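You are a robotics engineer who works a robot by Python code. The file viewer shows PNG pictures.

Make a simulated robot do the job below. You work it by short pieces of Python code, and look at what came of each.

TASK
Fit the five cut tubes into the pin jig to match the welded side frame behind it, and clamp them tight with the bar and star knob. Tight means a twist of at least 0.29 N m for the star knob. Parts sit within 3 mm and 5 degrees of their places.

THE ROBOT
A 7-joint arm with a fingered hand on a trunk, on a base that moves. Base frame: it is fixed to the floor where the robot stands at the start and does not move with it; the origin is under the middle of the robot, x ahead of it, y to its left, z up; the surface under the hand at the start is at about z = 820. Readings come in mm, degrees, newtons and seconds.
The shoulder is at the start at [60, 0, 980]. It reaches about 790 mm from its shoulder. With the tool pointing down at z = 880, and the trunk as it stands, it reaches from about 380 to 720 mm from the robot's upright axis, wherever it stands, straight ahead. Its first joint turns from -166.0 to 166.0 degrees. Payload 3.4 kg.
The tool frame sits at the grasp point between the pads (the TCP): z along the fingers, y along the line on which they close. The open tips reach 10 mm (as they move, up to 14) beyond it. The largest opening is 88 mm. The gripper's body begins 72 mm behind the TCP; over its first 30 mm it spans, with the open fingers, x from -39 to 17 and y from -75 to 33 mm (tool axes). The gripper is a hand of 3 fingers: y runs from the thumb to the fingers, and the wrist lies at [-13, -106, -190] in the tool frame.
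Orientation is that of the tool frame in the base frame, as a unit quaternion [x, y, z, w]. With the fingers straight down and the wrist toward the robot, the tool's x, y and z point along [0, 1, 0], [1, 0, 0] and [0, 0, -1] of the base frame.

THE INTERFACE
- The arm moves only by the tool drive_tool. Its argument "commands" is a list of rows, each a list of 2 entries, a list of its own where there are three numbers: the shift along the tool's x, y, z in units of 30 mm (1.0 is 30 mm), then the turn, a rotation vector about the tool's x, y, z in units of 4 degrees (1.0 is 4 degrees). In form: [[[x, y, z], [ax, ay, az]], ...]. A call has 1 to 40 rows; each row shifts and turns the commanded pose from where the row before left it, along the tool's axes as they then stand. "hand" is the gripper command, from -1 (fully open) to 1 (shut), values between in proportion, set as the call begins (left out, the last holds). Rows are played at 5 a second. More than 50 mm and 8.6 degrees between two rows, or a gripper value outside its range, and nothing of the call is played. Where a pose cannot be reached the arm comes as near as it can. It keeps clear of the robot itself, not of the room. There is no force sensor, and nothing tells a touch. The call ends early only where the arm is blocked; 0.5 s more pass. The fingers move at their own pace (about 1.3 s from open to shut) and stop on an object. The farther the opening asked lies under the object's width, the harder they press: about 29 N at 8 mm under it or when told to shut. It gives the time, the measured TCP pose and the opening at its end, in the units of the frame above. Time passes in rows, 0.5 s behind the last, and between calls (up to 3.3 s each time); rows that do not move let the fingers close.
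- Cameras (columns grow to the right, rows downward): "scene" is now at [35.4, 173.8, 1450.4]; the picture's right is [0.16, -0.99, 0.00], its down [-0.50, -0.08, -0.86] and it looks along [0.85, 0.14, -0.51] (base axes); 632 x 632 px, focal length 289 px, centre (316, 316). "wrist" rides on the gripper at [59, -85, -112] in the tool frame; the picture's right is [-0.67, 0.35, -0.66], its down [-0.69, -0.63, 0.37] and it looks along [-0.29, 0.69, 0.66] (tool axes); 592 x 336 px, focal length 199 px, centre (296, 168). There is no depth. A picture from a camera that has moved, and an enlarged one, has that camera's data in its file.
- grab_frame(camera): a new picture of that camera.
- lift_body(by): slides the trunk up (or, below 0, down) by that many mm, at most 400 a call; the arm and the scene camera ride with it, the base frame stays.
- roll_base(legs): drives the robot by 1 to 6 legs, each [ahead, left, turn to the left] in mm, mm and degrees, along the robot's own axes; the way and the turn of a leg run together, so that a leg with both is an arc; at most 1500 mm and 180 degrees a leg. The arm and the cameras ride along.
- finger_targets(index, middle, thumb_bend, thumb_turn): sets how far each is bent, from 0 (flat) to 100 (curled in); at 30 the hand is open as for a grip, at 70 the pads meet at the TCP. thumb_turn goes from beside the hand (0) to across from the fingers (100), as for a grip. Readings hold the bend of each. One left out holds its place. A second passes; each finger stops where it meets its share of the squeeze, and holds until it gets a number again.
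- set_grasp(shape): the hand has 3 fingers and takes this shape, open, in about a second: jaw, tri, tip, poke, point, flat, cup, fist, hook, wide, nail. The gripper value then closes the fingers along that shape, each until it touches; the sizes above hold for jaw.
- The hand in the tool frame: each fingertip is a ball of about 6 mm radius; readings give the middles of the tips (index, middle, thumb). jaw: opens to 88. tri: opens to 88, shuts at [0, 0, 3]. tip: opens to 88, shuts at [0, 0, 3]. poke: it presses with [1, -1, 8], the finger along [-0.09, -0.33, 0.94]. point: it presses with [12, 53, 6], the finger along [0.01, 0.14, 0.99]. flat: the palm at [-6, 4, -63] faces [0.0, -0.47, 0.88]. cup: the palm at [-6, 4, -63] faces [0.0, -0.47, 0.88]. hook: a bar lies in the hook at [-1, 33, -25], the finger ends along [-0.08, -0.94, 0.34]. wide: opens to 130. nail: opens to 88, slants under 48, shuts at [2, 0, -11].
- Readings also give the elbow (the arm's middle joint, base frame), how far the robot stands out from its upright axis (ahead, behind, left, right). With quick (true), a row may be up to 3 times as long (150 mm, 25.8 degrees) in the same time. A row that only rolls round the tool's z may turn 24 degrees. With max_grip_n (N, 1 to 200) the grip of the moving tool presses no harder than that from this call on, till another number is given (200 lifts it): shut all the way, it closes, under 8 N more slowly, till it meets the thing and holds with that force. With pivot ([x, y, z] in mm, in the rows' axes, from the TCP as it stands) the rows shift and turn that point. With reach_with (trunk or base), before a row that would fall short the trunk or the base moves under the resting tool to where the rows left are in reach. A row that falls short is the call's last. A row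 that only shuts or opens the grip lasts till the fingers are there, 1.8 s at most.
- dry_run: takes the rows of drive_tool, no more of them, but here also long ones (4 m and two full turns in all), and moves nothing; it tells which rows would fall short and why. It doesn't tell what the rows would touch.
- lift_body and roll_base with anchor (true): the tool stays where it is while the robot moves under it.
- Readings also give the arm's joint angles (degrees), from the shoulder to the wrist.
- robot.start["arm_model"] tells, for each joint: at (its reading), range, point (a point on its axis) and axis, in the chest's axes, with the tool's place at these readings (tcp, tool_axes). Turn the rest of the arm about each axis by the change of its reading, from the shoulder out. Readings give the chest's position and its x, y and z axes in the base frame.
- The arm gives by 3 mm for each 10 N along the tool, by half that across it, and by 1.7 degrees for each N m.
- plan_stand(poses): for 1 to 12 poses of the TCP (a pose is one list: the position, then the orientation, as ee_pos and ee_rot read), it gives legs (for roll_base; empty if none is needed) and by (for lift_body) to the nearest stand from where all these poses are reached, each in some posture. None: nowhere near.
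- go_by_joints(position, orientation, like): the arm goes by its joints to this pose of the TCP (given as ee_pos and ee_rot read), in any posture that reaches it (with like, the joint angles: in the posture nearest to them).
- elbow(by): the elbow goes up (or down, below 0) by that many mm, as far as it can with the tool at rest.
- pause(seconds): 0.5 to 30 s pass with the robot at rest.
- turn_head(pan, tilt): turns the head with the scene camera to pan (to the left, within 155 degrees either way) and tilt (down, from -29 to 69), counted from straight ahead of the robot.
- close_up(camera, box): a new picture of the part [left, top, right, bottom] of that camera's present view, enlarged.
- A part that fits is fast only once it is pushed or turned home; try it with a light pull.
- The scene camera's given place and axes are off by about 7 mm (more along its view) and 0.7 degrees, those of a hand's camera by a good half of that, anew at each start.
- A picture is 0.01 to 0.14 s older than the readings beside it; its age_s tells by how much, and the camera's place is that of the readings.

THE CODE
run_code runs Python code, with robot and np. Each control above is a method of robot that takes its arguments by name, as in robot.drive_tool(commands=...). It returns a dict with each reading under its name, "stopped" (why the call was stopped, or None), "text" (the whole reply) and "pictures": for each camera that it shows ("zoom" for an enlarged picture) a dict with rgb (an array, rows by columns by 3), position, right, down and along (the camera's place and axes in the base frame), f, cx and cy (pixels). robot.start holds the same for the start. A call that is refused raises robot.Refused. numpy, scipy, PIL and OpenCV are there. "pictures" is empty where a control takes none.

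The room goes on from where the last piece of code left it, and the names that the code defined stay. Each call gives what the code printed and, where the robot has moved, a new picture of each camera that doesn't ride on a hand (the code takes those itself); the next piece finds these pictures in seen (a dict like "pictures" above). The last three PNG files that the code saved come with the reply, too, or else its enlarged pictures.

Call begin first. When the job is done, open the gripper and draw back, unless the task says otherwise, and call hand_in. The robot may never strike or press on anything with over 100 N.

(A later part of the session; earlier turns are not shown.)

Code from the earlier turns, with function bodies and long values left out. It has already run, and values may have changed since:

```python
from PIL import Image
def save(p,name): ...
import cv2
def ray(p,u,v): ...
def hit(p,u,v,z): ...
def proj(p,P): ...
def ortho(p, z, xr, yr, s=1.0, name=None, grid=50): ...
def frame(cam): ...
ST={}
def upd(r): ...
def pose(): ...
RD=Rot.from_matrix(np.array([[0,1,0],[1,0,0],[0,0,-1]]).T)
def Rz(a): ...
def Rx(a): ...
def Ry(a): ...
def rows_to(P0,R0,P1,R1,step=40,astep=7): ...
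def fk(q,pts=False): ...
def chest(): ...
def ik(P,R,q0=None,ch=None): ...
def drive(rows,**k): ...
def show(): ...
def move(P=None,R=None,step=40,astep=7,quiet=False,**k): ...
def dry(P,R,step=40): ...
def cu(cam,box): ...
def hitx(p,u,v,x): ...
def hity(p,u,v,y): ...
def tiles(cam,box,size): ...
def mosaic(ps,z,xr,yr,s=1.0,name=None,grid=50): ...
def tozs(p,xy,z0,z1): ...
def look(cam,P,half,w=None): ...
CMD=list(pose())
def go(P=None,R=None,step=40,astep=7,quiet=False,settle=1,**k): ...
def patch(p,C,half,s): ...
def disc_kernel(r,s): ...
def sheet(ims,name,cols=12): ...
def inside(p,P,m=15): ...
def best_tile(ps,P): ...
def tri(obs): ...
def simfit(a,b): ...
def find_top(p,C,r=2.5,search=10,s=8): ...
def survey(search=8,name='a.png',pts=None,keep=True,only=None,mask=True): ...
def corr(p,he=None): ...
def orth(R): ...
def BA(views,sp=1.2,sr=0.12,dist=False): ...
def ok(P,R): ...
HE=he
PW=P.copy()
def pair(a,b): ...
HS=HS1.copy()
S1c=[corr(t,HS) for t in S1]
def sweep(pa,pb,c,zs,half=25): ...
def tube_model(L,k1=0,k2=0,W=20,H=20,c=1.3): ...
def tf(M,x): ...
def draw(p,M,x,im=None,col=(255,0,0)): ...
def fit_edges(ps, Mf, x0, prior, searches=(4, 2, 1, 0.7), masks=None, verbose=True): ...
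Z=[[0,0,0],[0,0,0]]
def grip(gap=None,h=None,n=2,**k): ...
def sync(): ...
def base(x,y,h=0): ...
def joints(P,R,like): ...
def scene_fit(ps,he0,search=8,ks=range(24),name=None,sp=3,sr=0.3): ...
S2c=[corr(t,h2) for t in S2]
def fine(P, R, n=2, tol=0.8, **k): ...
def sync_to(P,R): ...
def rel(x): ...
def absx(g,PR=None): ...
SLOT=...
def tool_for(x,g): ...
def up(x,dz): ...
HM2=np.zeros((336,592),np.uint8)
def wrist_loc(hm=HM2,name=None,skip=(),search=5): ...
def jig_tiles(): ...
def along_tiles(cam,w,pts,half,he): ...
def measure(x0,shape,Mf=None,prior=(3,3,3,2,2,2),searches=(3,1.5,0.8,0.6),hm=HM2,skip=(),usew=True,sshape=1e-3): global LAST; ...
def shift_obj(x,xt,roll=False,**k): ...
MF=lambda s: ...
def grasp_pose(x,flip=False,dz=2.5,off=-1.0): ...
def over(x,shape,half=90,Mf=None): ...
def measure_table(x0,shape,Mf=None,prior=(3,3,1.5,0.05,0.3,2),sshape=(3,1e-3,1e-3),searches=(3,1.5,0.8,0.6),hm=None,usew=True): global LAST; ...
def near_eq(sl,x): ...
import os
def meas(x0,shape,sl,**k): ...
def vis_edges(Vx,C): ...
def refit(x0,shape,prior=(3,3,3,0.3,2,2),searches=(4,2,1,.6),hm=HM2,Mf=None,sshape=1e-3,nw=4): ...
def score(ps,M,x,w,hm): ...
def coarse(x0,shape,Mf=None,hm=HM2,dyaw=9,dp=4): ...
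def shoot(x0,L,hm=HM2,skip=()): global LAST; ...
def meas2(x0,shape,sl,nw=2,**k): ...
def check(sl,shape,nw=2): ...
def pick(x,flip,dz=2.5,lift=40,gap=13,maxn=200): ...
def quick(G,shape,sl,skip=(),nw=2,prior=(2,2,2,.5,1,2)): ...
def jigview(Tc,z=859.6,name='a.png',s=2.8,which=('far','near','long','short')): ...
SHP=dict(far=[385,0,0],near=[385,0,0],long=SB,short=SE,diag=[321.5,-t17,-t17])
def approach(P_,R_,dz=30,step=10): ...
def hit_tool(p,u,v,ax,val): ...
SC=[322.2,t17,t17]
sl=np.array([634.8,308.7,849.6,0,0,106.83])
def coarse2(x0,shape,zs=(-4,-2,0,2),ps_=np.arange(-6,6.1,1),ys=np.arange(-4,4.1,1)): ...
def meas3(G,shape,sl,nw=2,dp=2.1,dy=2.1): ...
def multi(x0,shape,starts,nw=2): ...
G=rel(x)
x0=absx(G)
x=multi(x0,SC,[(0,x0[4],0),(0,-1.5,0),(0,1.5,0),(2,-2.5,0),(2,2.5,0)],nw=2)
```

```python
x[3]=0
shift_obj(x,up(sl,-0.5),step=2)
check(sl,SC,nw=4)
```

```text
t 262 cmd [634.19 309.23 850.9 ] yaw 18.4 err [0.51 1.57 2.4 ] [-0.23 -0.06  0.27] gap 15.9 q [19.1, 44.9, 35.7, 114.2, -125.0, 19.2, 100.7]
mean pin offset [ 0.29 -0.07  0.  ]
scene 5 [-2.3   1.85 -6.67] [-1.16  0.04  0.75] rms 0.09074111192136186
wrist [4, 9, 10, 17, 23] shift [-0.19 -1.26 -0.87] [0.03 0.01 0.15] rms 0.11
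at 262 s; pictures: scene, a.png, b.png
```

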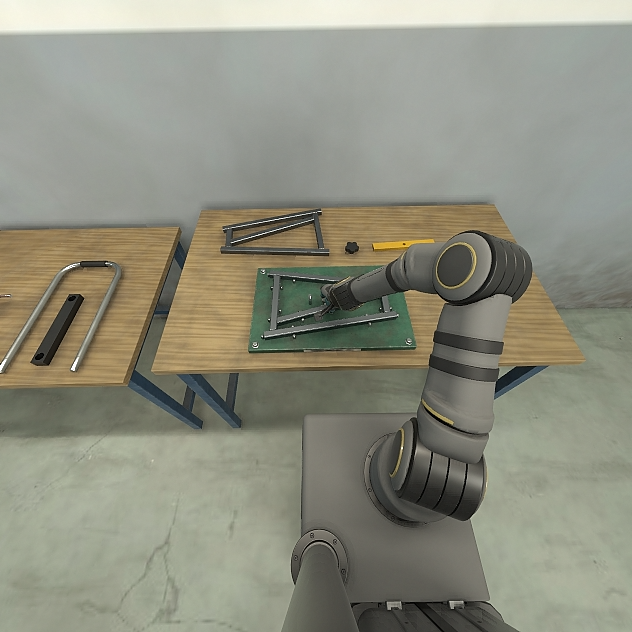

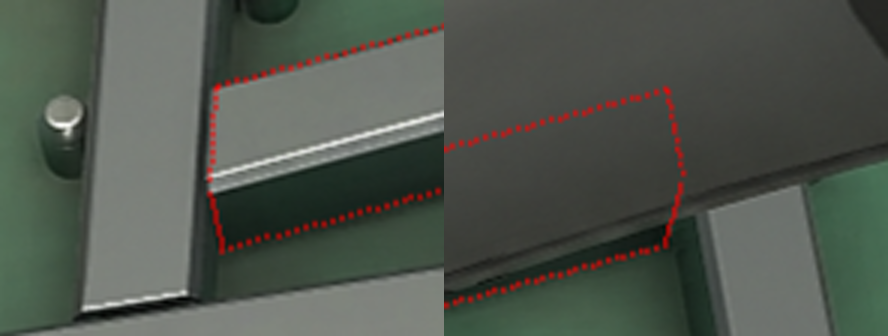

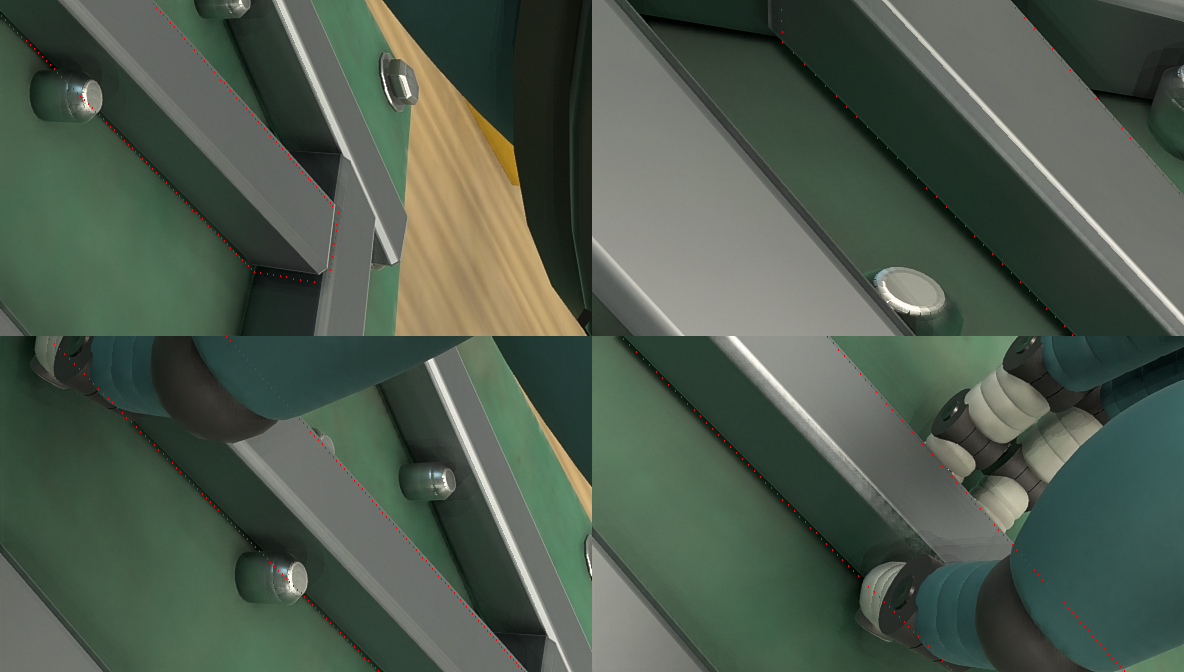

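```python
grip(30,n=4)
go(CMD[0]+[0,0,45],step=10)
go([660,150,1000],Rz(10)*RD)
base(250,100)
go([760,-120,1020],Rz(0)*RD)
T=jig_tiles();h=scene_fit(T,HS,search=5,sp=1.5,sr=0.15);Tc=[corr(t,h) for t in T]
SLOT['diag']=list(sl);jigview(Tc,which=SHP.keys())
s=corr(frame('scene'),h)
S3=[corr(look('scene',Q,53,s),h) for Q in ([900,220,835],[917,90,830],[917,-30,830])]
save(corr(look('scene',[900,220,835],25,s),h),'b.png')
```

```text
gap 29.1 tips [[5.9, 20.7, 3.1], [-9.3, 20.8, 3.0], [0.7, -22.1, 2.8]] [57.0, 57.0, 57.0, 100.0]
t 266 cmd [634.19 309.23 895.9 ] yaw 18.4 err [0.11 0.37 1.6 ] [-0.07 -0.05 -0.05] gap 29.1 q [14.5, 33.9, 31.1, 116.1, -106.6, 12.9, 89.4]
t 268 cmd [ 660.  150. 1000.] yaw 10.0 err [0.9 1.  1. ] [ 0.09 -0.07 -0.1 ] gap 29.2 q [64.6, 36.1, 65.4, 108.8, -47.7, 23.9, 14.1]
t 269.5 P [ 787.1   56.8 1000.3] rel [ 0.15 -0.18 10.55] gap 29.2 q [64.5, 36.2, 65.3, 108.6, -47.7, 24.0, 14.1] base [248.0, 97.3, -0.1]
t 271 cmd [ 760. -120. 1020.] yaw 0.0 err [-0.6 -2.8  1.2] [-0.32  0.32 -0.08] gap 29.2 q [85.4, 45.4, 70.5, 98.3, -42.5, 33.7, -5.2]
mean pin offset [-0.09  0.14  0.  ]
scene 10 [-1.95  1.13 -6.92] [-1.19  0.03  0.72] rms 0.09184176423826693
at 271 s; pictures: scene, a.png, b.png
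```

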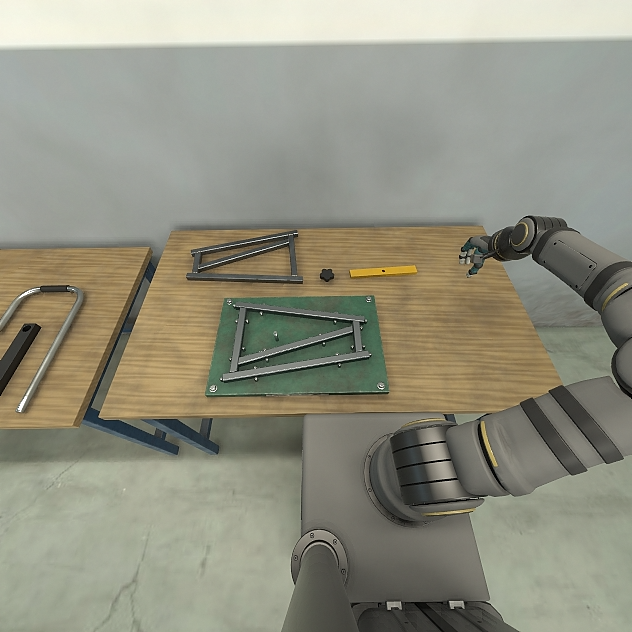

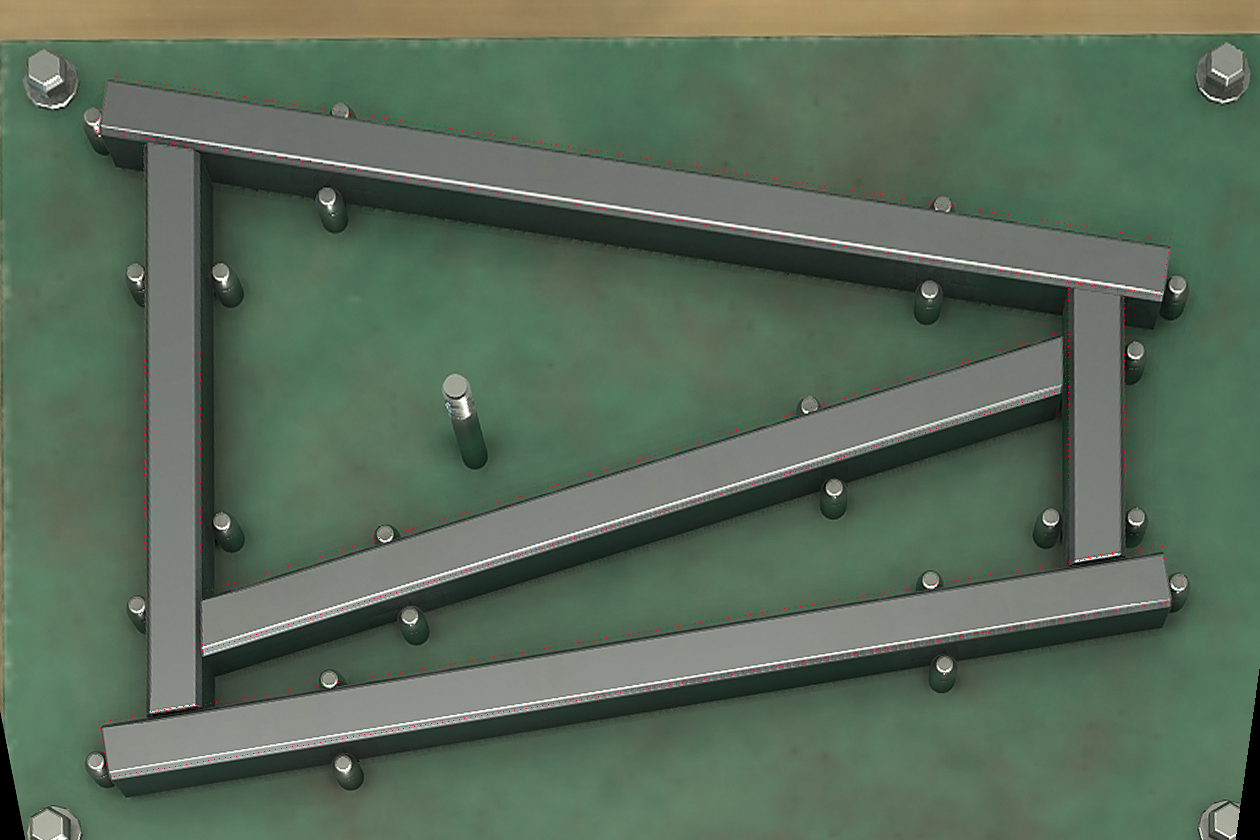

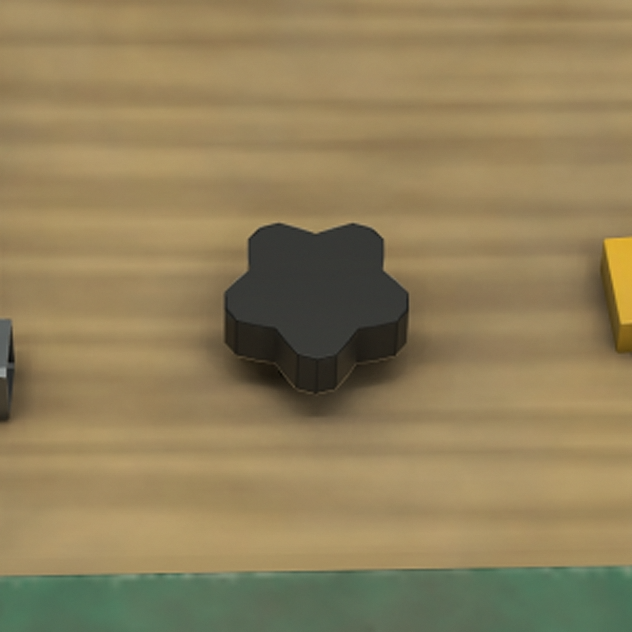

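```python
MB=lambda s:tube_model(s[0],0,0,W=s[1],H=s[2],c=0)
TOPONLY=False
xbar=fit_edges(S1c+S2c+S3,MB,[920,30,825.5,0,0,94.2,220,30,12],[5,5,2,.01,.01,2,5,2,2],searches=(4,2,1,.6))
zt=xbar[2]+xbar[8]/2;print('top',zt)
ims=[]
for ps in (S1c,S2c,S3):
    p=best_tile(ps,xbar[:3]);ims.append(patch(p,[xbar[0],xbar[1],zt],20,8))
for im in ims: cv2.circle(im,(160,160),44,(255,0,0),1)
sheet(ims,'a.png',cols=3)
sheet([draw(p,MB(xbar[6:]),xbar) for p in S3[1:]],'b.png',cols=2)
for zk in (845,847,849):
    pass
def sweepc(pa,pb,c,zs,half=32):
    out=[]
    for z_ in zs:
        a=patch(pa,[c[0],c[1],z_],half,4).astype(np.float32).mean(2);b=patch(pb,[c[0],c[1],z_],half,4).astype(np.float32).mean(2)
        a=a[:half*4]<90;b=b[:half*4]<90;out.append((a^b).sum())
    return zs[int(np.argmin(out))],min(out)
print(sweepc(best_tile(S1c,[900,220,845]),best_tile(S2c,[900,220,845]),[900,220],np.arange(835,860,.5)))
sheet([patch(best_tile(ps,[900,220,845]),[900,220,847],36,5) for ps in (S1c,S2c,S3)],'c.png',cols=3)
```

```text
fit [922.8   29.22 825.57  -0.     0.    94.24 223.69  29.61  12.3 ] sd [0.08 0.03 0.09 0.01 0.01 0.01 0.04 0.07 0.08] n 1143 inl 0.98
top 831.7166478579394
(np.float64(847.0), np.int64(4317))
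at 271 s; pictures: a.png, b.png, c.png
```

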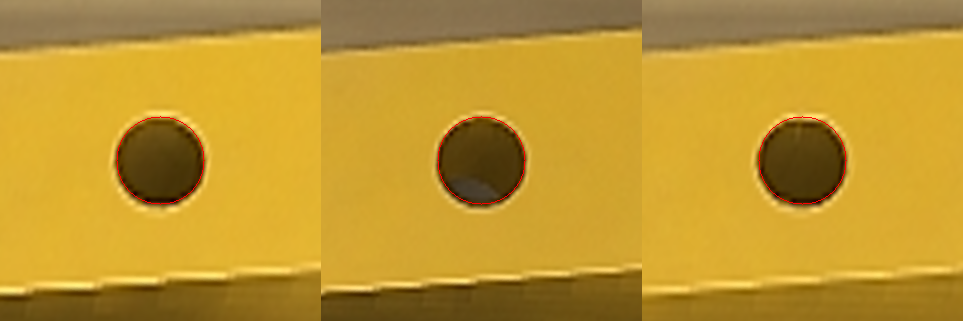

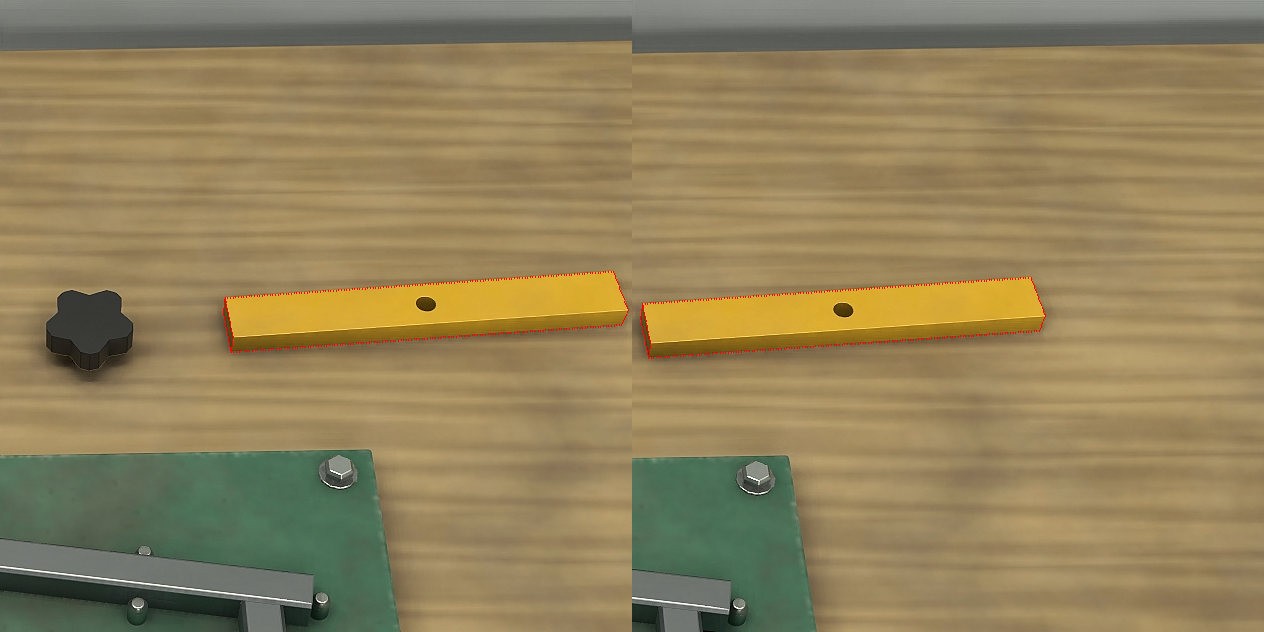

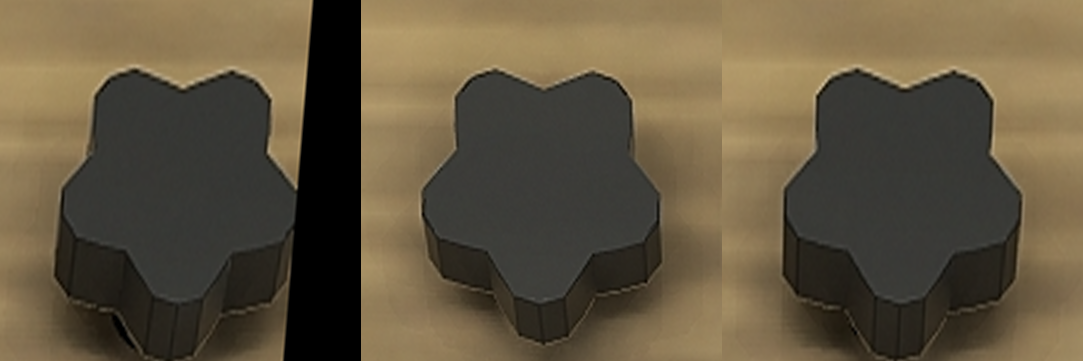

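```python
SBAR=[223.8,30,12];xb_=np.array([922.8,29.2,825.5,0,0,94.24])
base(270,40)
grip(44,n=3)
P_,R_=grasp_pose(xb_,False,dz=4.3);print(P_,ok(P_+[0,0,100],R_),ok(P_,R_))
go(P_+[0,0,100],R_);go(P_+[0,0,30],R_,step=20)
TOPONLY=True
x=measure_table(xb_,SBAR,Mf=MB,prior=(3,3,.01,.01,.01,2),sshape=(.01,.01,.01))
x=fit_edges(LAST['W'],MB,x,[3,3,3,.01,.01,2,.01,.01,.01],searches=(3,2,1,.6))
TOPONLY=False
sheet([draw(p,MB(SBAR),x) for p in LAST['W'][:4]],'b.png',cols=2);os.remove('a.png')
```

```text
t 272.5 P [ 784.8 -179.3 1021.6] rel [-0.16  0.16  0.08] gap 29.2 q [85.7, 45.5, 70.7, 98.4, -42.4, 33.7, -5.3] base [273.0, 39.2, 0.3]
gap 43.1 tips [[5.5, 28.2, 3.0], [-10.3, 28.0, 3.5], [0.3, -29.8, 3.4]] [50.0, 50.0, 51.0, 100.0]
[922.73  30.2  829.8 ] True True
t 277 cmd [922.73  30.2  929.8 ] yaw 4.2 err [-2.83  1.    3.4 ] [-0.01  0.32 -0.11] gap 42.9 q [31.5, 54.3, 42.5, 79.6, -57.4, 26.4, 28.2]
t 278 cmd [922.73  30.2  859.8 ] yaw 4.2 err [-2.93  0.6  -0.8 ] [-0.01  0.32 -0.11] gap 42.9 q [26.2, 61.8, 34.2, 77.3, -64.5, 18.3, 35.7]
fit [922.84  29.59 825.5    0.    -0.    94.42 223.8   30.    12.  ] sd [0.03 0.03 0.01 0.01 0.01 0.03 0.01 0.01 0.01] n 218 inl 0.97
fit [922.93  30.47 825.27   0.    -0.    94.39 223.8   30.    12.  ] sd [0.05 0.04 0.05 0.01 0.01 0.03 0.01 0.01 0.01] n 141 inl 0.98
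at 278 s; pictures: scene, b.png
```

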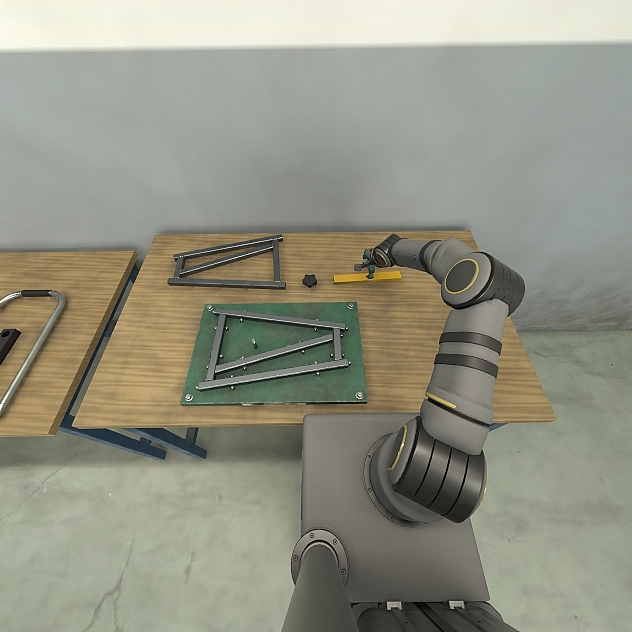

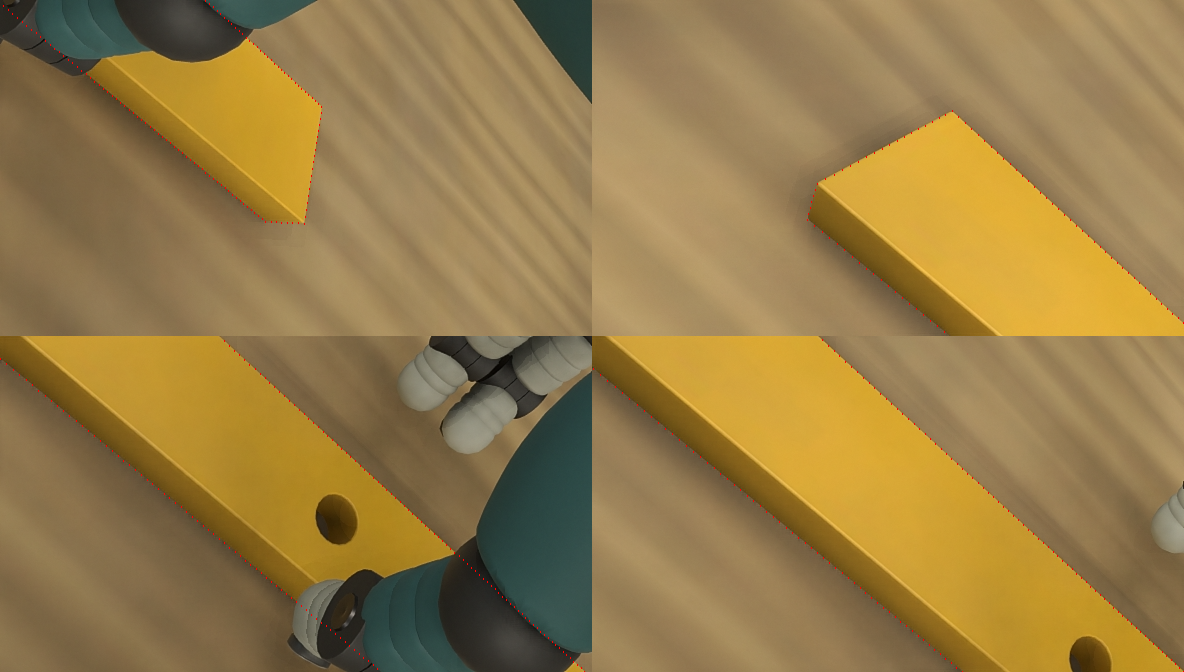

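```python
def grasp_pose(x,flip=False,dz=2.5,off=-0.3):
    R=Rz(x[5]+(90 if flip else -90))*RD
    return np.array(x[:3])+[0,0,dz]-R.apply([off,0,0]),R
xb_=np.array([922.9,30.2,825.3,0,0,94.35])
P_,R_=grasp_pose(xb_,False,dz=3.8)
Pm,Rm=pose();go(CMD[0]+(P_+[0,0,8]-Pm),R_*Rm.inv()*CMD[1],step=10);print(pose()[0]-P_)
G=pick(xb_,False,dz=3.8,gap=20,lift=25)
w=corr(frame('wrist'));Image.fromarray(draw(corr(look('wrist',pose()[0],150,w)),MB(SBAR),absx(G))).save('b.png')
```

```text
t 279 cmd [925.8  29.9 837.9] yaw 4.5 err [-2.4 -0.5  1.1] [ 0.07  0.25 -0.24] gap 42.9 q [24.3, 64.5, 31.4, 75.3, -65.7, 15.8, 37.3]
[ 0.52 -1.1   9.9 ]
t 280 cmd [925.28  31.   828.  ] yaw 4.6 err [-2.18  0.4   2.3 ] [0.24 0.09 0.19] gap 43.3 q [23.7, 65.6, 30.5, 74.7, -66.1, 14.8, 37.5]
pre-close [923.1  31.4 830.3] want [922.88  30.5  829.1 ]
gap 24.8 tips [[5.2, 20.3, 3.0], [-10.1, 20.9, 3.0], [0.9, -17.3, 2.5]] [58.0, 58.0, 59.0, 100.0]
G [-1.47 -0.64  4.69]
t 283 cmd [925.28  31.   853.  ] yaw 4.6 err [0.52 0.4  0.6 ] [0.24 0.09 0.19] gap 24.3 q [25.6, 63.3, 33.7, 75.5, -63.7, 17.7, 34.2]
[[5.3, 19.1, 2.8], [-8.4, 20.4, 3.6], [0.1, -18.2, 2.1]]
at 283 s; pictures: scene, b.png
```

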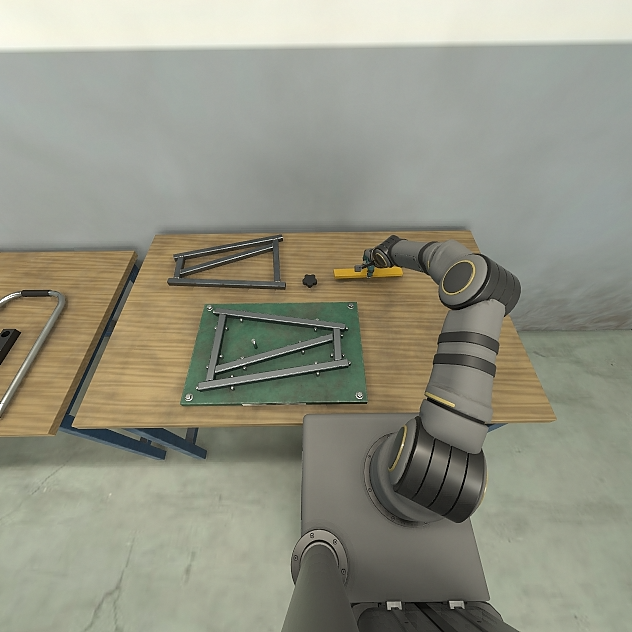

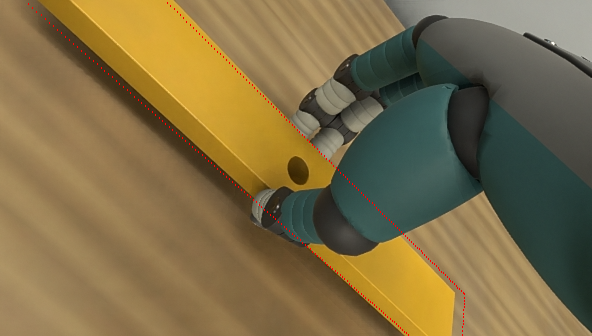

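```python
HM3=np.zeros((336,592),np.uint8)
cv2.fillPoly(HM3,[np.array([(288,165),(305,140),(360,118),(420,128),(490,160),(592,110),(592,336),(440,336),(440,280),(388,225),(335,250),(300,245),(268,232),(268,207),(305,203),(312,185)])],1)
def yellow_fit(x0,he=None,nw=0,ps_extra=()):
    he=HE if he is None else he
    w=corr(frame('wrist'),he);L=SBAR[0]
    pts=tf(np.c_[np.r_[-L/2,L/2,np.linspace(-L/2,L/2,9)],np.zeros(11),np.zeros(11)],np.array(x0,float))
    Wt=along_tiles('wrist',w,[Q for Q in pts if inside(w,Q,0)>0],75,he)
    def yel(p):
        q=dict(p);f=np.asarray(p['rgb']).astype(np.float32);sat=(f[...,0]-f[...,2])/(f[...,0]+10)
        g=np.clip((sat-0.5)*900,0,255)*0.5+f[...,0]*0.5;q['rgb']=np.stack([g]*3,-1);return q
    def masks(p,Q):
        if p['rgb'].shape[0]==632: return np.zeros(len(Q),bool)
        U=np.round(proj(w,Q)).astype(int);return HM3[U[:,1].clip(0,335),U[:,0].clip(0,591)]>0
    x=fit_edges([yel(p) for p in list(Wt)+list(ps_extra)],MB,np.r_[x0[:6],SBAR],[3,3,3,3,3,3,.01,.01,.01],searches=(6,3,1.5,.8,.5),masks=masks)
    if nw: sheet([draw(p,MB(SBAR),x) for p in Wt[:nw]],'b.png',cols=2)
    return x
x=yellow_fit(absx(G));upd(robot.pause(seconds=2));x=yellow_fit(x,nw=4);print(rel(x)[0],ST['finger_gap'])
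```

```text
fit [926.61  29.82 847.19  -0.31  -2.13  94.24 223.8   30.    12.  ] sd [0.09 0.15 0.12 0.22 0.11 0.08 0.01 0.01 0.01] n 217 inl 1.00
fit [926.72  29.48 847.13   0.03  -2.66  94.84 223.8   30.    12.  ] sd [0.08 0.13 0.11 0.22 0.09 0.07 0.01 0.01 0.01] n 267 inl 0.99
[-1.9   0.64  6.47] 24.7
at 285 s; pictures: scene, b.png
```

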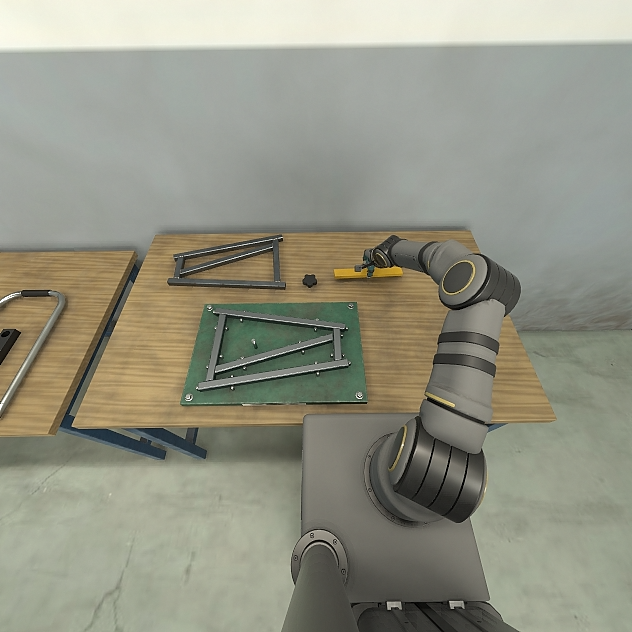

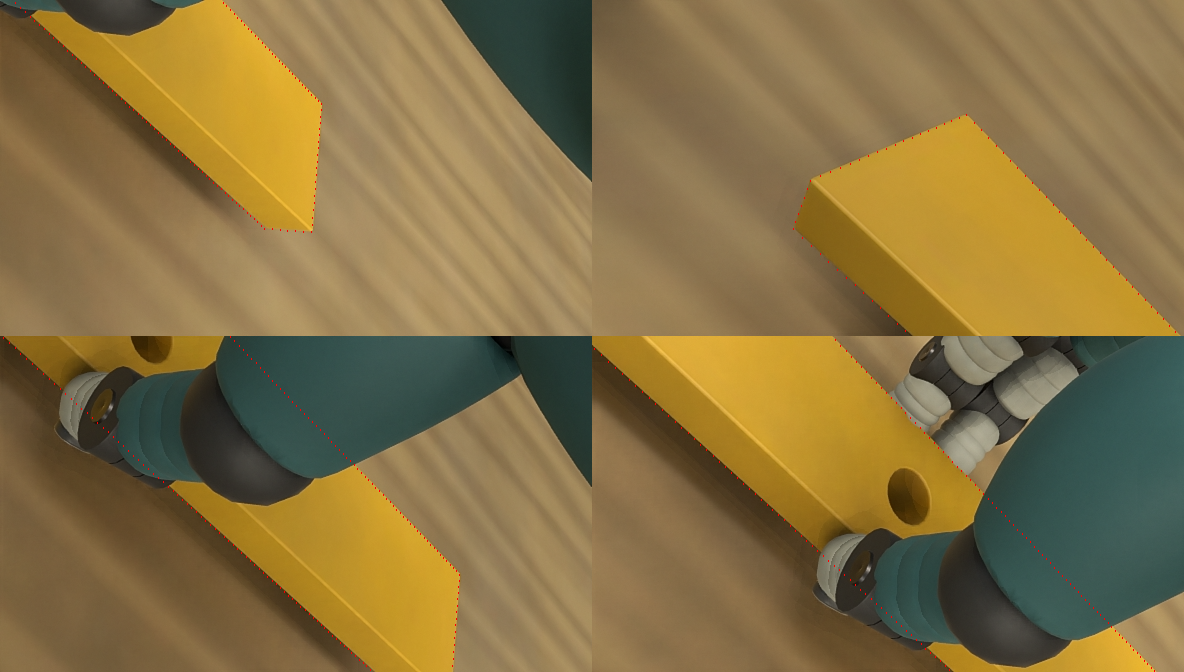

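```python
go(CMD[0]+[-2,0,-22.5],step=4)
grip(43,n=4)
TOPONLY=False
x=yellow_fit(np.array([924.5,29.8,825.4,0,0,94.5]));g=rel(x);print('rel',g[0])
P,R=pose()
d=R.apply(g[0]-np.array([-0.2,0,2.2]));print(d)
go(CMD[0]+d,step=3)
x=yellow_fit(x);g=rel(x);print('rel',g[0],ST['fingertips'])
```

```text
t 287 cmd [923.28  31.   830.5 ] yaw 4.6 err [-0.38 -0.5  -0.2 ] [0.24 0.09 0.19] gap 24.2 q [23.5, 65.2, 30.2, 74.9, -65.1, 14.7, 36.8]
gap 41.5 tips [[5.0, 28.1, 4.2], [-9.0, 27.7, 3.4], [-0.3, -28.6, 2.0]] [50.0, 50.0, 53.0, 100.0]
fit [924.21  31.05 824.33   0.38   0.17  93.84 223.8   30.    12.  ] sd [0.08 0.16 0.12 0.21 0.11 0.08 0.01 0.01 0.01] n 212 inl 1.00
rel [0.44 2.34 6.98]
[ 2.29  0.85 -4.77]
t 290 cmd [925.57  31.84 825.73] yaw 4.6 err [-1.37  0.26  4.77] [0.24 0.09 0.03] gap 43.1 q [23.2, 66.0, 30.3, 73.8, -64.9, 15.0, 36.5]
fit [923.73  31.79 826.09   0.33   0.1   93.83 223.8   30.    12.  ] sd [0.08 0.16 0.12 0.22 0.11 0.08 0.01 0.01 0.01] n 215 inl 1.00
rel [-0.28 -0.51  4.4 ] [[5.4, 27.4, 2.4], [-9.3, 27.3, 3.6], [-0.2, -28.6, 1.9]]
at 290 s; pictures: scene, 1095_zoom.png, 1096_zoom.png, 1097_zoom.png
```

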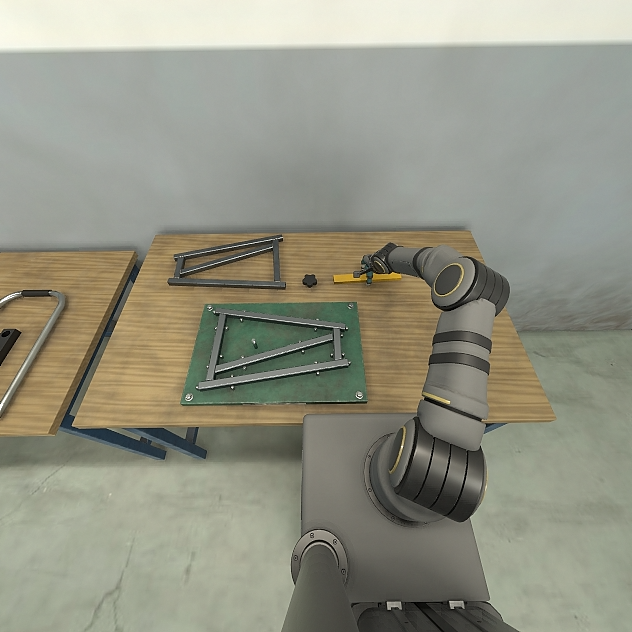

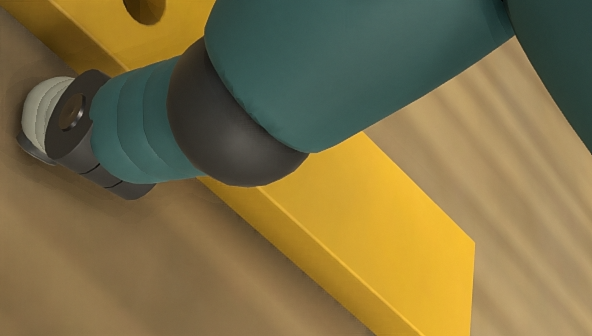

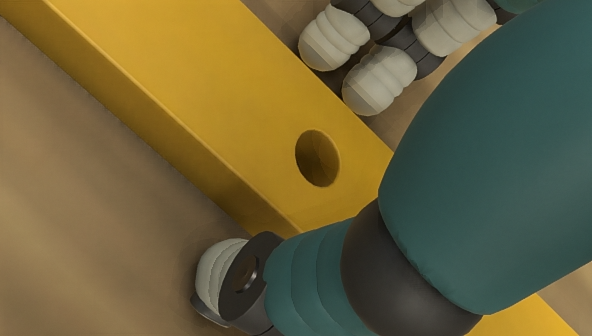

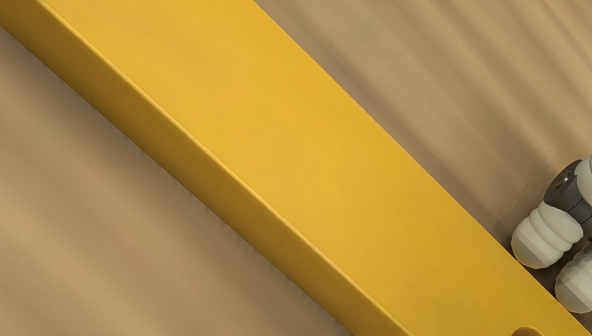

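```python
go(CMD[0]+[0,0,0.8],step=3)
grip(19,n=6)
x=yellow_fit(x);g=rel(x);print('rel',g[0],ST['fingertips'])
go(CMD[0]+[0,0,25],step=5)
x=yellow_fit(absx(g));G=rel(x);print('rel',G[0],ST['fingertips'])
upd(robot.pause(seconds=3))
x=yellow_fit(absx(G),nw=2);G=rel(x);print('rel',G[0],ST['fingertips'])
```

```text
t 291 cmd [925.57  31.84 826.53] yaw 4.6 err [-1.17  0.66  4.17] [0.24 0.09 0.03] gap 43.9 q [23.2, 66.0, 30.3, 73.7, -64.9, 15.0, 36.5]
gap 23.4 tips [[5.1, 16.8, 3.6], [-8.9, 17.6, 2.9], [0.2, -20.5, 1.9]] [60.0, 59.0, 58.0, 100.0]
fit [923.4   31.77 825.96   0.41   0.18  93.73 223.8   30.    12.  ] sd [0.07 0.13 0.1  0.21 0.09 0.07 0.01 0.01 0.01] n 274 inl 1.00
rel [ 0.39 -1.49  3.74] [[5.1, 16.8, 3.6], [-8.9, 17.6, 2.9], [0.2, -20.5, 1.9]]
t 294 cmd [925.57  31.84 851.53] yaw 4.6 err [-0.97  0.96 -1.03] [0.15 0.17 0.19] gap 23.0 q [25.5, 63.3, 33.6, 75.9, -64.9, 17.4, 35.5]
fit [923.54  31.89 845.75   0.16  -4.05  94.45 223.8   30.    12.  ] sd [0.09 0.14 0.12 0.22 0.1  0.08 0.01 0.01 0.01] n 222 inl 1.00
rel [-0.83 -1.14  4.75] [[5.1, 16.8, 3.6], [-8.9, 17.6, 2.9], [0.2, -20.5, 1.9]]
fit [923.73  31.7  845.48   0.36  -2.68  95.05 223.8   30.    12.  ] sd [0.07 0.12 0.11 0.21 0.09 0.07 0.01 0.01 0.01] n 272 inl 0.99
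rel [-1.04 -0.86  4.82] [[5.5, 17.9, 2.9], [-8.9, 17.6, 2.9], [-0.8, -19.3, 3.1]]
at 298 s; pictures: scene, b.png
```

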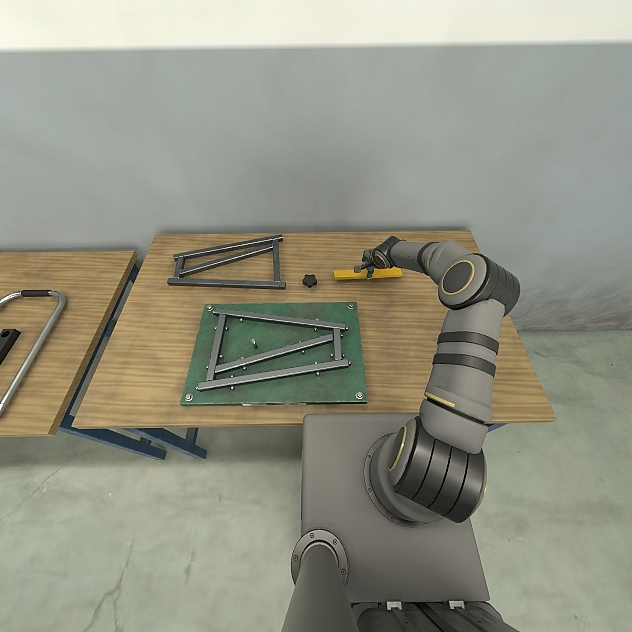

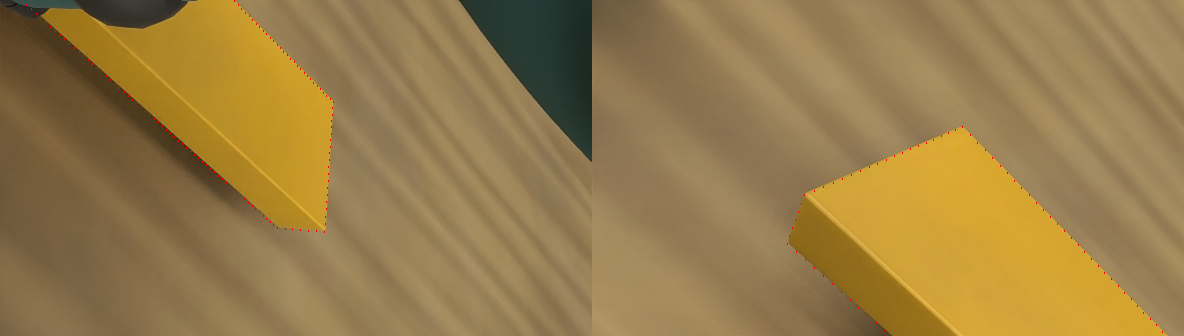

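```python
go([920,35,915],step=8)
sl=np.array([PW[23,0],PW[23,1],865.6,0,0,180.28])
P_,R_=tool_for(up(sl,48),G);print(P_,ok(P_,R_))
go(P_,R_,step=12,astep=3)
hw=wrist_loc(HM3,name='c.png')
x0=absx(G);x0[5]%=360
x=yellow_fit(x0,hw,nw=2);print(x[:6]-sl,rel(x)[0])
```

```text
t 300 cmd [920.  35. 915.] yaw 4.6 err [-0.4  1.9  1. ] [0.15 0.17 0.19] gap 22.7 q [29.7, 55.6, 39.9, 79.9, -59.2, 23.5, 30.2]
[657.31 369.46 918.37] True
t 308 cmd [657.31 369.46 918.37] yaw 90.0 err [-2.31 -1.56  0.43] [-0.11 -0.03 -0.24] gap 23.2 q [22.4, 66.7, 74.0, 107.8, -62.6, 31.7, -17.7]
wrist [5, 8] shift [-0.26 -0.26 -0.72] [-0.06  0.02  0.01] rms 0.02
fit [657.08 366.86 915.46  -0.48  -4.37 177.88 223.8   30.    12.  ] sd [0.14 0.12 0.13 0.27 0.11 0.08 0.01 0.01 0.01] n 198 inl 0.96
[-1.49 -1.77 49.86 -0.48 -4.37 -2.4 ] [-1.93 -1.05  3.42]
at 308 s; pictures: scene, c.png, b.png
```

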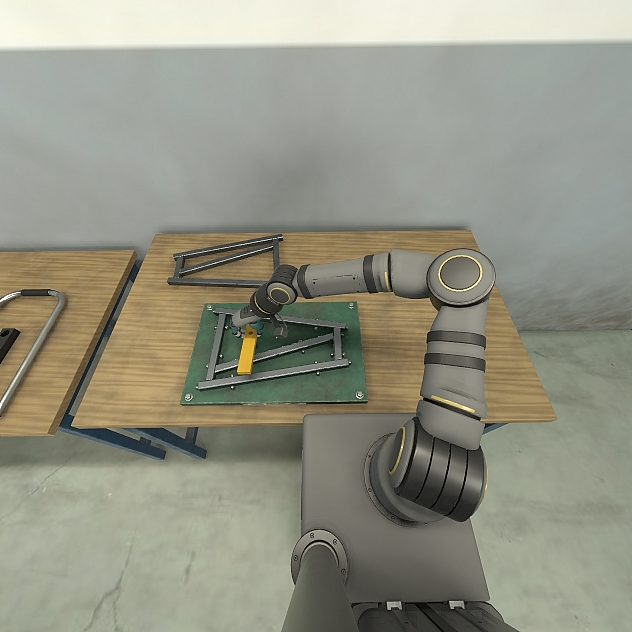

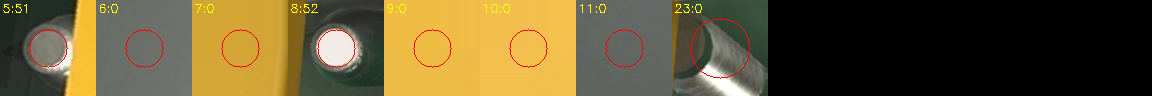

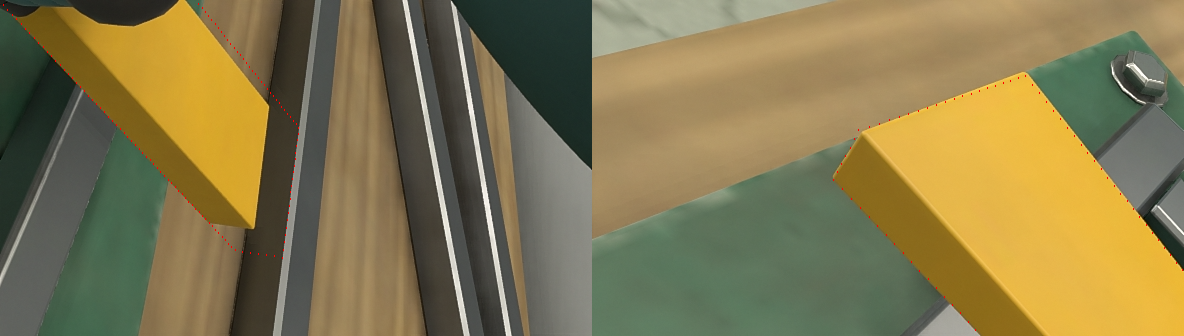

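```python
def yel(p):
    q=dict(p);q.pop('_g',None);f=np.asarray(p['rgb']).astype(np.float32);sat=(f[...,0]-f[...,2])/(f[...,0]+15)
    g=np.clip((sat-0.47)/0.2,0,1)*200;q['rgb']=np.stack([g]*3,-1);return q
def bar_meas(x0,searches=(14,8,4,2,1,.5),scene=True):
    global LAST
    x0=np.array(x0[:6],float);x0[5]%=360
    hw=wrist_loc(HM3);w=corr(frame('wrist'),hw);L=SBAR[0]
    pts=tf(np.c_[np.r_[-L/2,L/2,np.linspace(-L/2,L/2,9)],np.zeros(11),np.zeros(11)],x0)
    Wt=along_tiles('wrist',w,[Q for Q in pts if inside(w,Q,0)>0],75,hw)
    T=jig_tiles();h=scene_fit(T,HS,search=5,sp=1.0,sr=0.1);s=corr(frame('scene'),h)
    Ts=[corr(look('scene',x0[:3]+[-40,0,0],53,s),h)]
    def masks(p,Q):
        if p['rgb'].shape[0]==632: return Q[:,0]>x0[0]-25
        U=np.round(proj(w,Q)).astype(int);return HM3[U[:,1].clip(0,335),U[:,0].clip(0,591)]>0
    x=fit_edges([yel(p) for p in Wt+(Ts if scene else [])],MB,np.r_[x0[:6],SBAR],[3,3,3,3,5,5,.01,.01,.01],searches=searches,masks=masks)
    def dr(p):
        im=draw(p,MB(SBAR),x)
        a=np.linspace(0,2*np.pi,30)
        for u,v in proj(p,tf(np.c_[5.5*np.cos(a),5.5*np.sin(a),np.full(30,6)],x)): cv2.circle(im,(int(u),int(v)),0,(0,0,255),1)
        return im
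    hz=corr(look('wrist',x[:3]+[0,0,6],50,w),hw)
    sheet([dr(p) for p in Wt[:2]]+[dr(hz),cv2.getRectSubPix(dr(Ts[0]),(592,336),tuple(proj(Ts[0],x[:3]+[-50,0,0])))],'b.png',cols=2)
    LAST=dict(W=Wt,T=Ts,w=w,hz=hz,x=x)
    print('off',x[:6]-sl,'rel',rel(x)[0]);return x
x0=x.copy();x0[4]=-8;x0[2]=913;x0[5]=180
x=bar_meas(x0)
```

```text
wrist [5, 8] shift [-0.27 -0.26 -0.73] [-0.06  0.02  0.01] rms 0.02
mean pin offset [-0.02  0.14  0.  ]
scene 9 [-1.98  1.59 -6.81] [-1.16  0.03  0.69] rms 0.1951884917206994
fit [657.51 368.56 912.65   0.22  -7.26 179.81 223.8   30.    12.  ] sd [0.02 0.03 0.03 0.17 0.02 0.02 0.01 0.01 0.01] n 355 inl 0.99
off [-1.05 -0.07 47.05  0.22 -7.26 -0.47] rel [-2.23  0.63  6.27]
at 308 s; pictures: b.png
```

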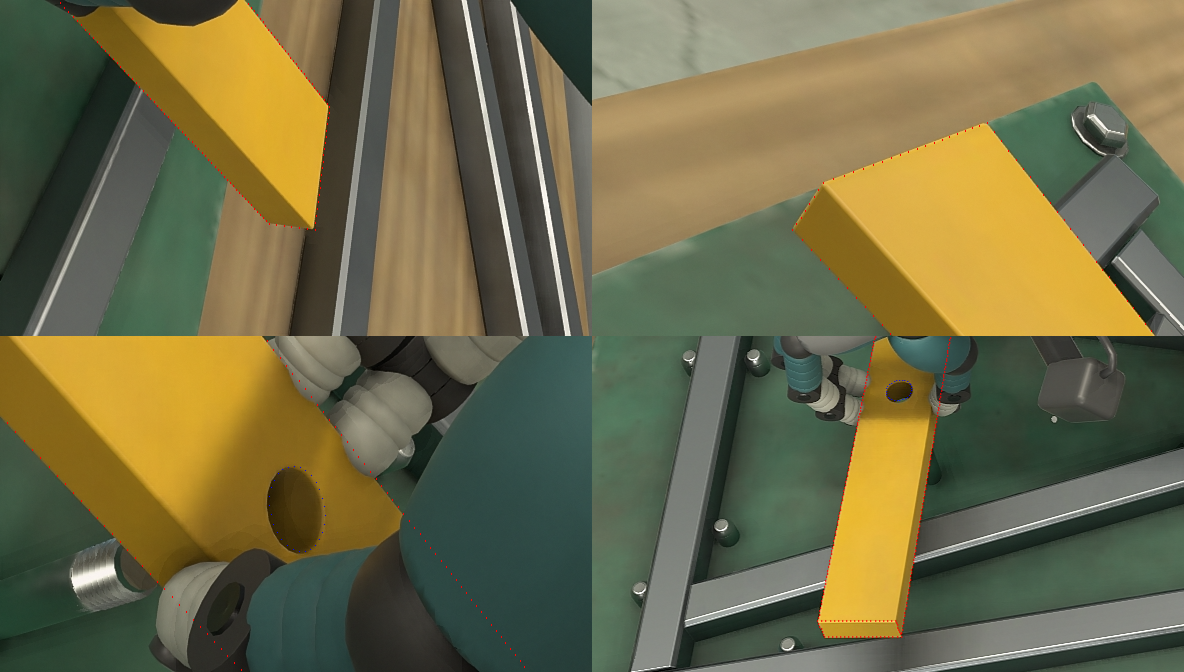

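```python
G=rel(x);xt=up(sl,26.5);xt[4]=0.7
shift_obj(x,xt,step=5,astep=1.8,settle=0)
x=bar_meas(absx(G),searches=(8,4,2,1,.5))
```

```text
t 309 cmd [657.53 369.51 897.42] yaw 90.5 err [-0.93  0.09  1.48] [-0.04  0.34  0.29] gap 23.2 q [18.7, 59.9, 66.1, 112.3, -72.9, 20.5, -8.5]
wrist [5] shift [-0.23 -0.07 -0.16] [-0.01  0.01  0.01] rms 0.01
mean pin offset [0.08 0.09 0.  ]
scene 8 [-2.07  1.7  -6.25] [-1.17  0.03  0.72] rms 0.13373709585660504
fit [659.01 369.92 892.05   0.1    0.18 180.42 223.8   30.    12.  ] sd [0.03 0.03 0.04 0.18 0.02 0.02 0.01 0.01 0.01] n 330 inl 0.98
off [ 0.45  1.28 26.45  0.1   0.18  0.14] rel [-1.16  0.24  7.17]
at 309 s; pictures: scene, b.png
```

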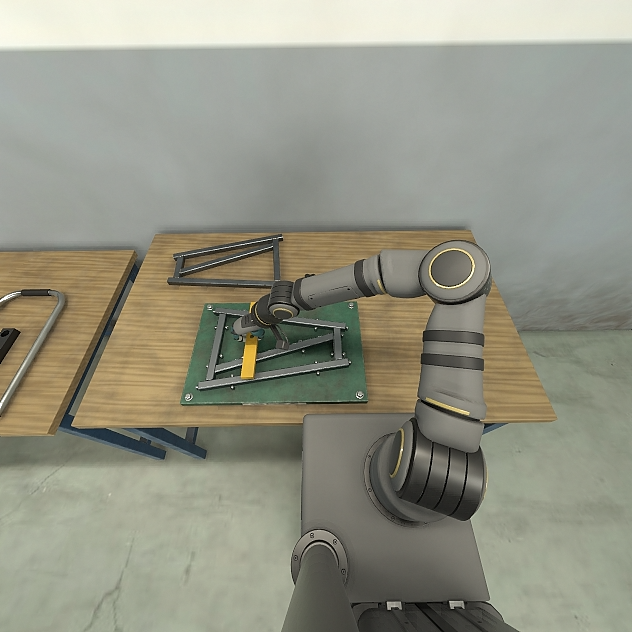

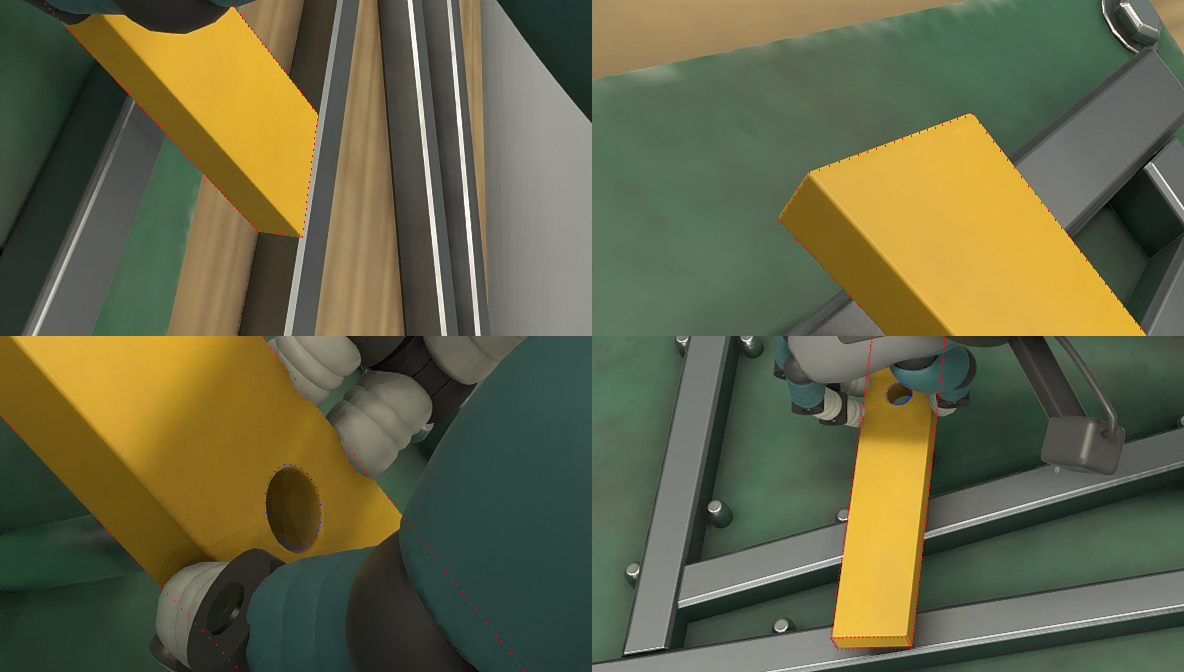

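```python
G=rel(x)
go(CMD[0]+[-0.45,-1.25,-0.5],settle=0,quiet=True) if False else None
P0,R0=CMD;P1=P0+[-0.45,-1.25,-0.5];P2=P1+[0,0,-8]
drive(rows_to(P0,R0,P1,R0)+[Z]+rows_to(P1,R0,P2,R0,step=2));CMD[0]=P2
x=bar_meas(absx(G),searches=(8,4,2,1,.5))
```

```text
mean pin offset [ 0.01 -0.04  0.  ]
scene 7 [-1.77  1.76 -6.84] [-1.15  0.01  0.72] rms 0.22999890332967318
fit [659.09 368.69 883.33   0.72  -0.59 180.7  223.8   30.    12.  ] sd [0.03 0.03 0.04 0.18 0.02 0.02 0.01 0.01 0.01] n 321 inl 0.98
off [ 0.52  0.06 17.73  0.72 -0.59  0.42] rel [-2.24  0.49  7.29]
at 311 s; pictures: scene, b.png
```

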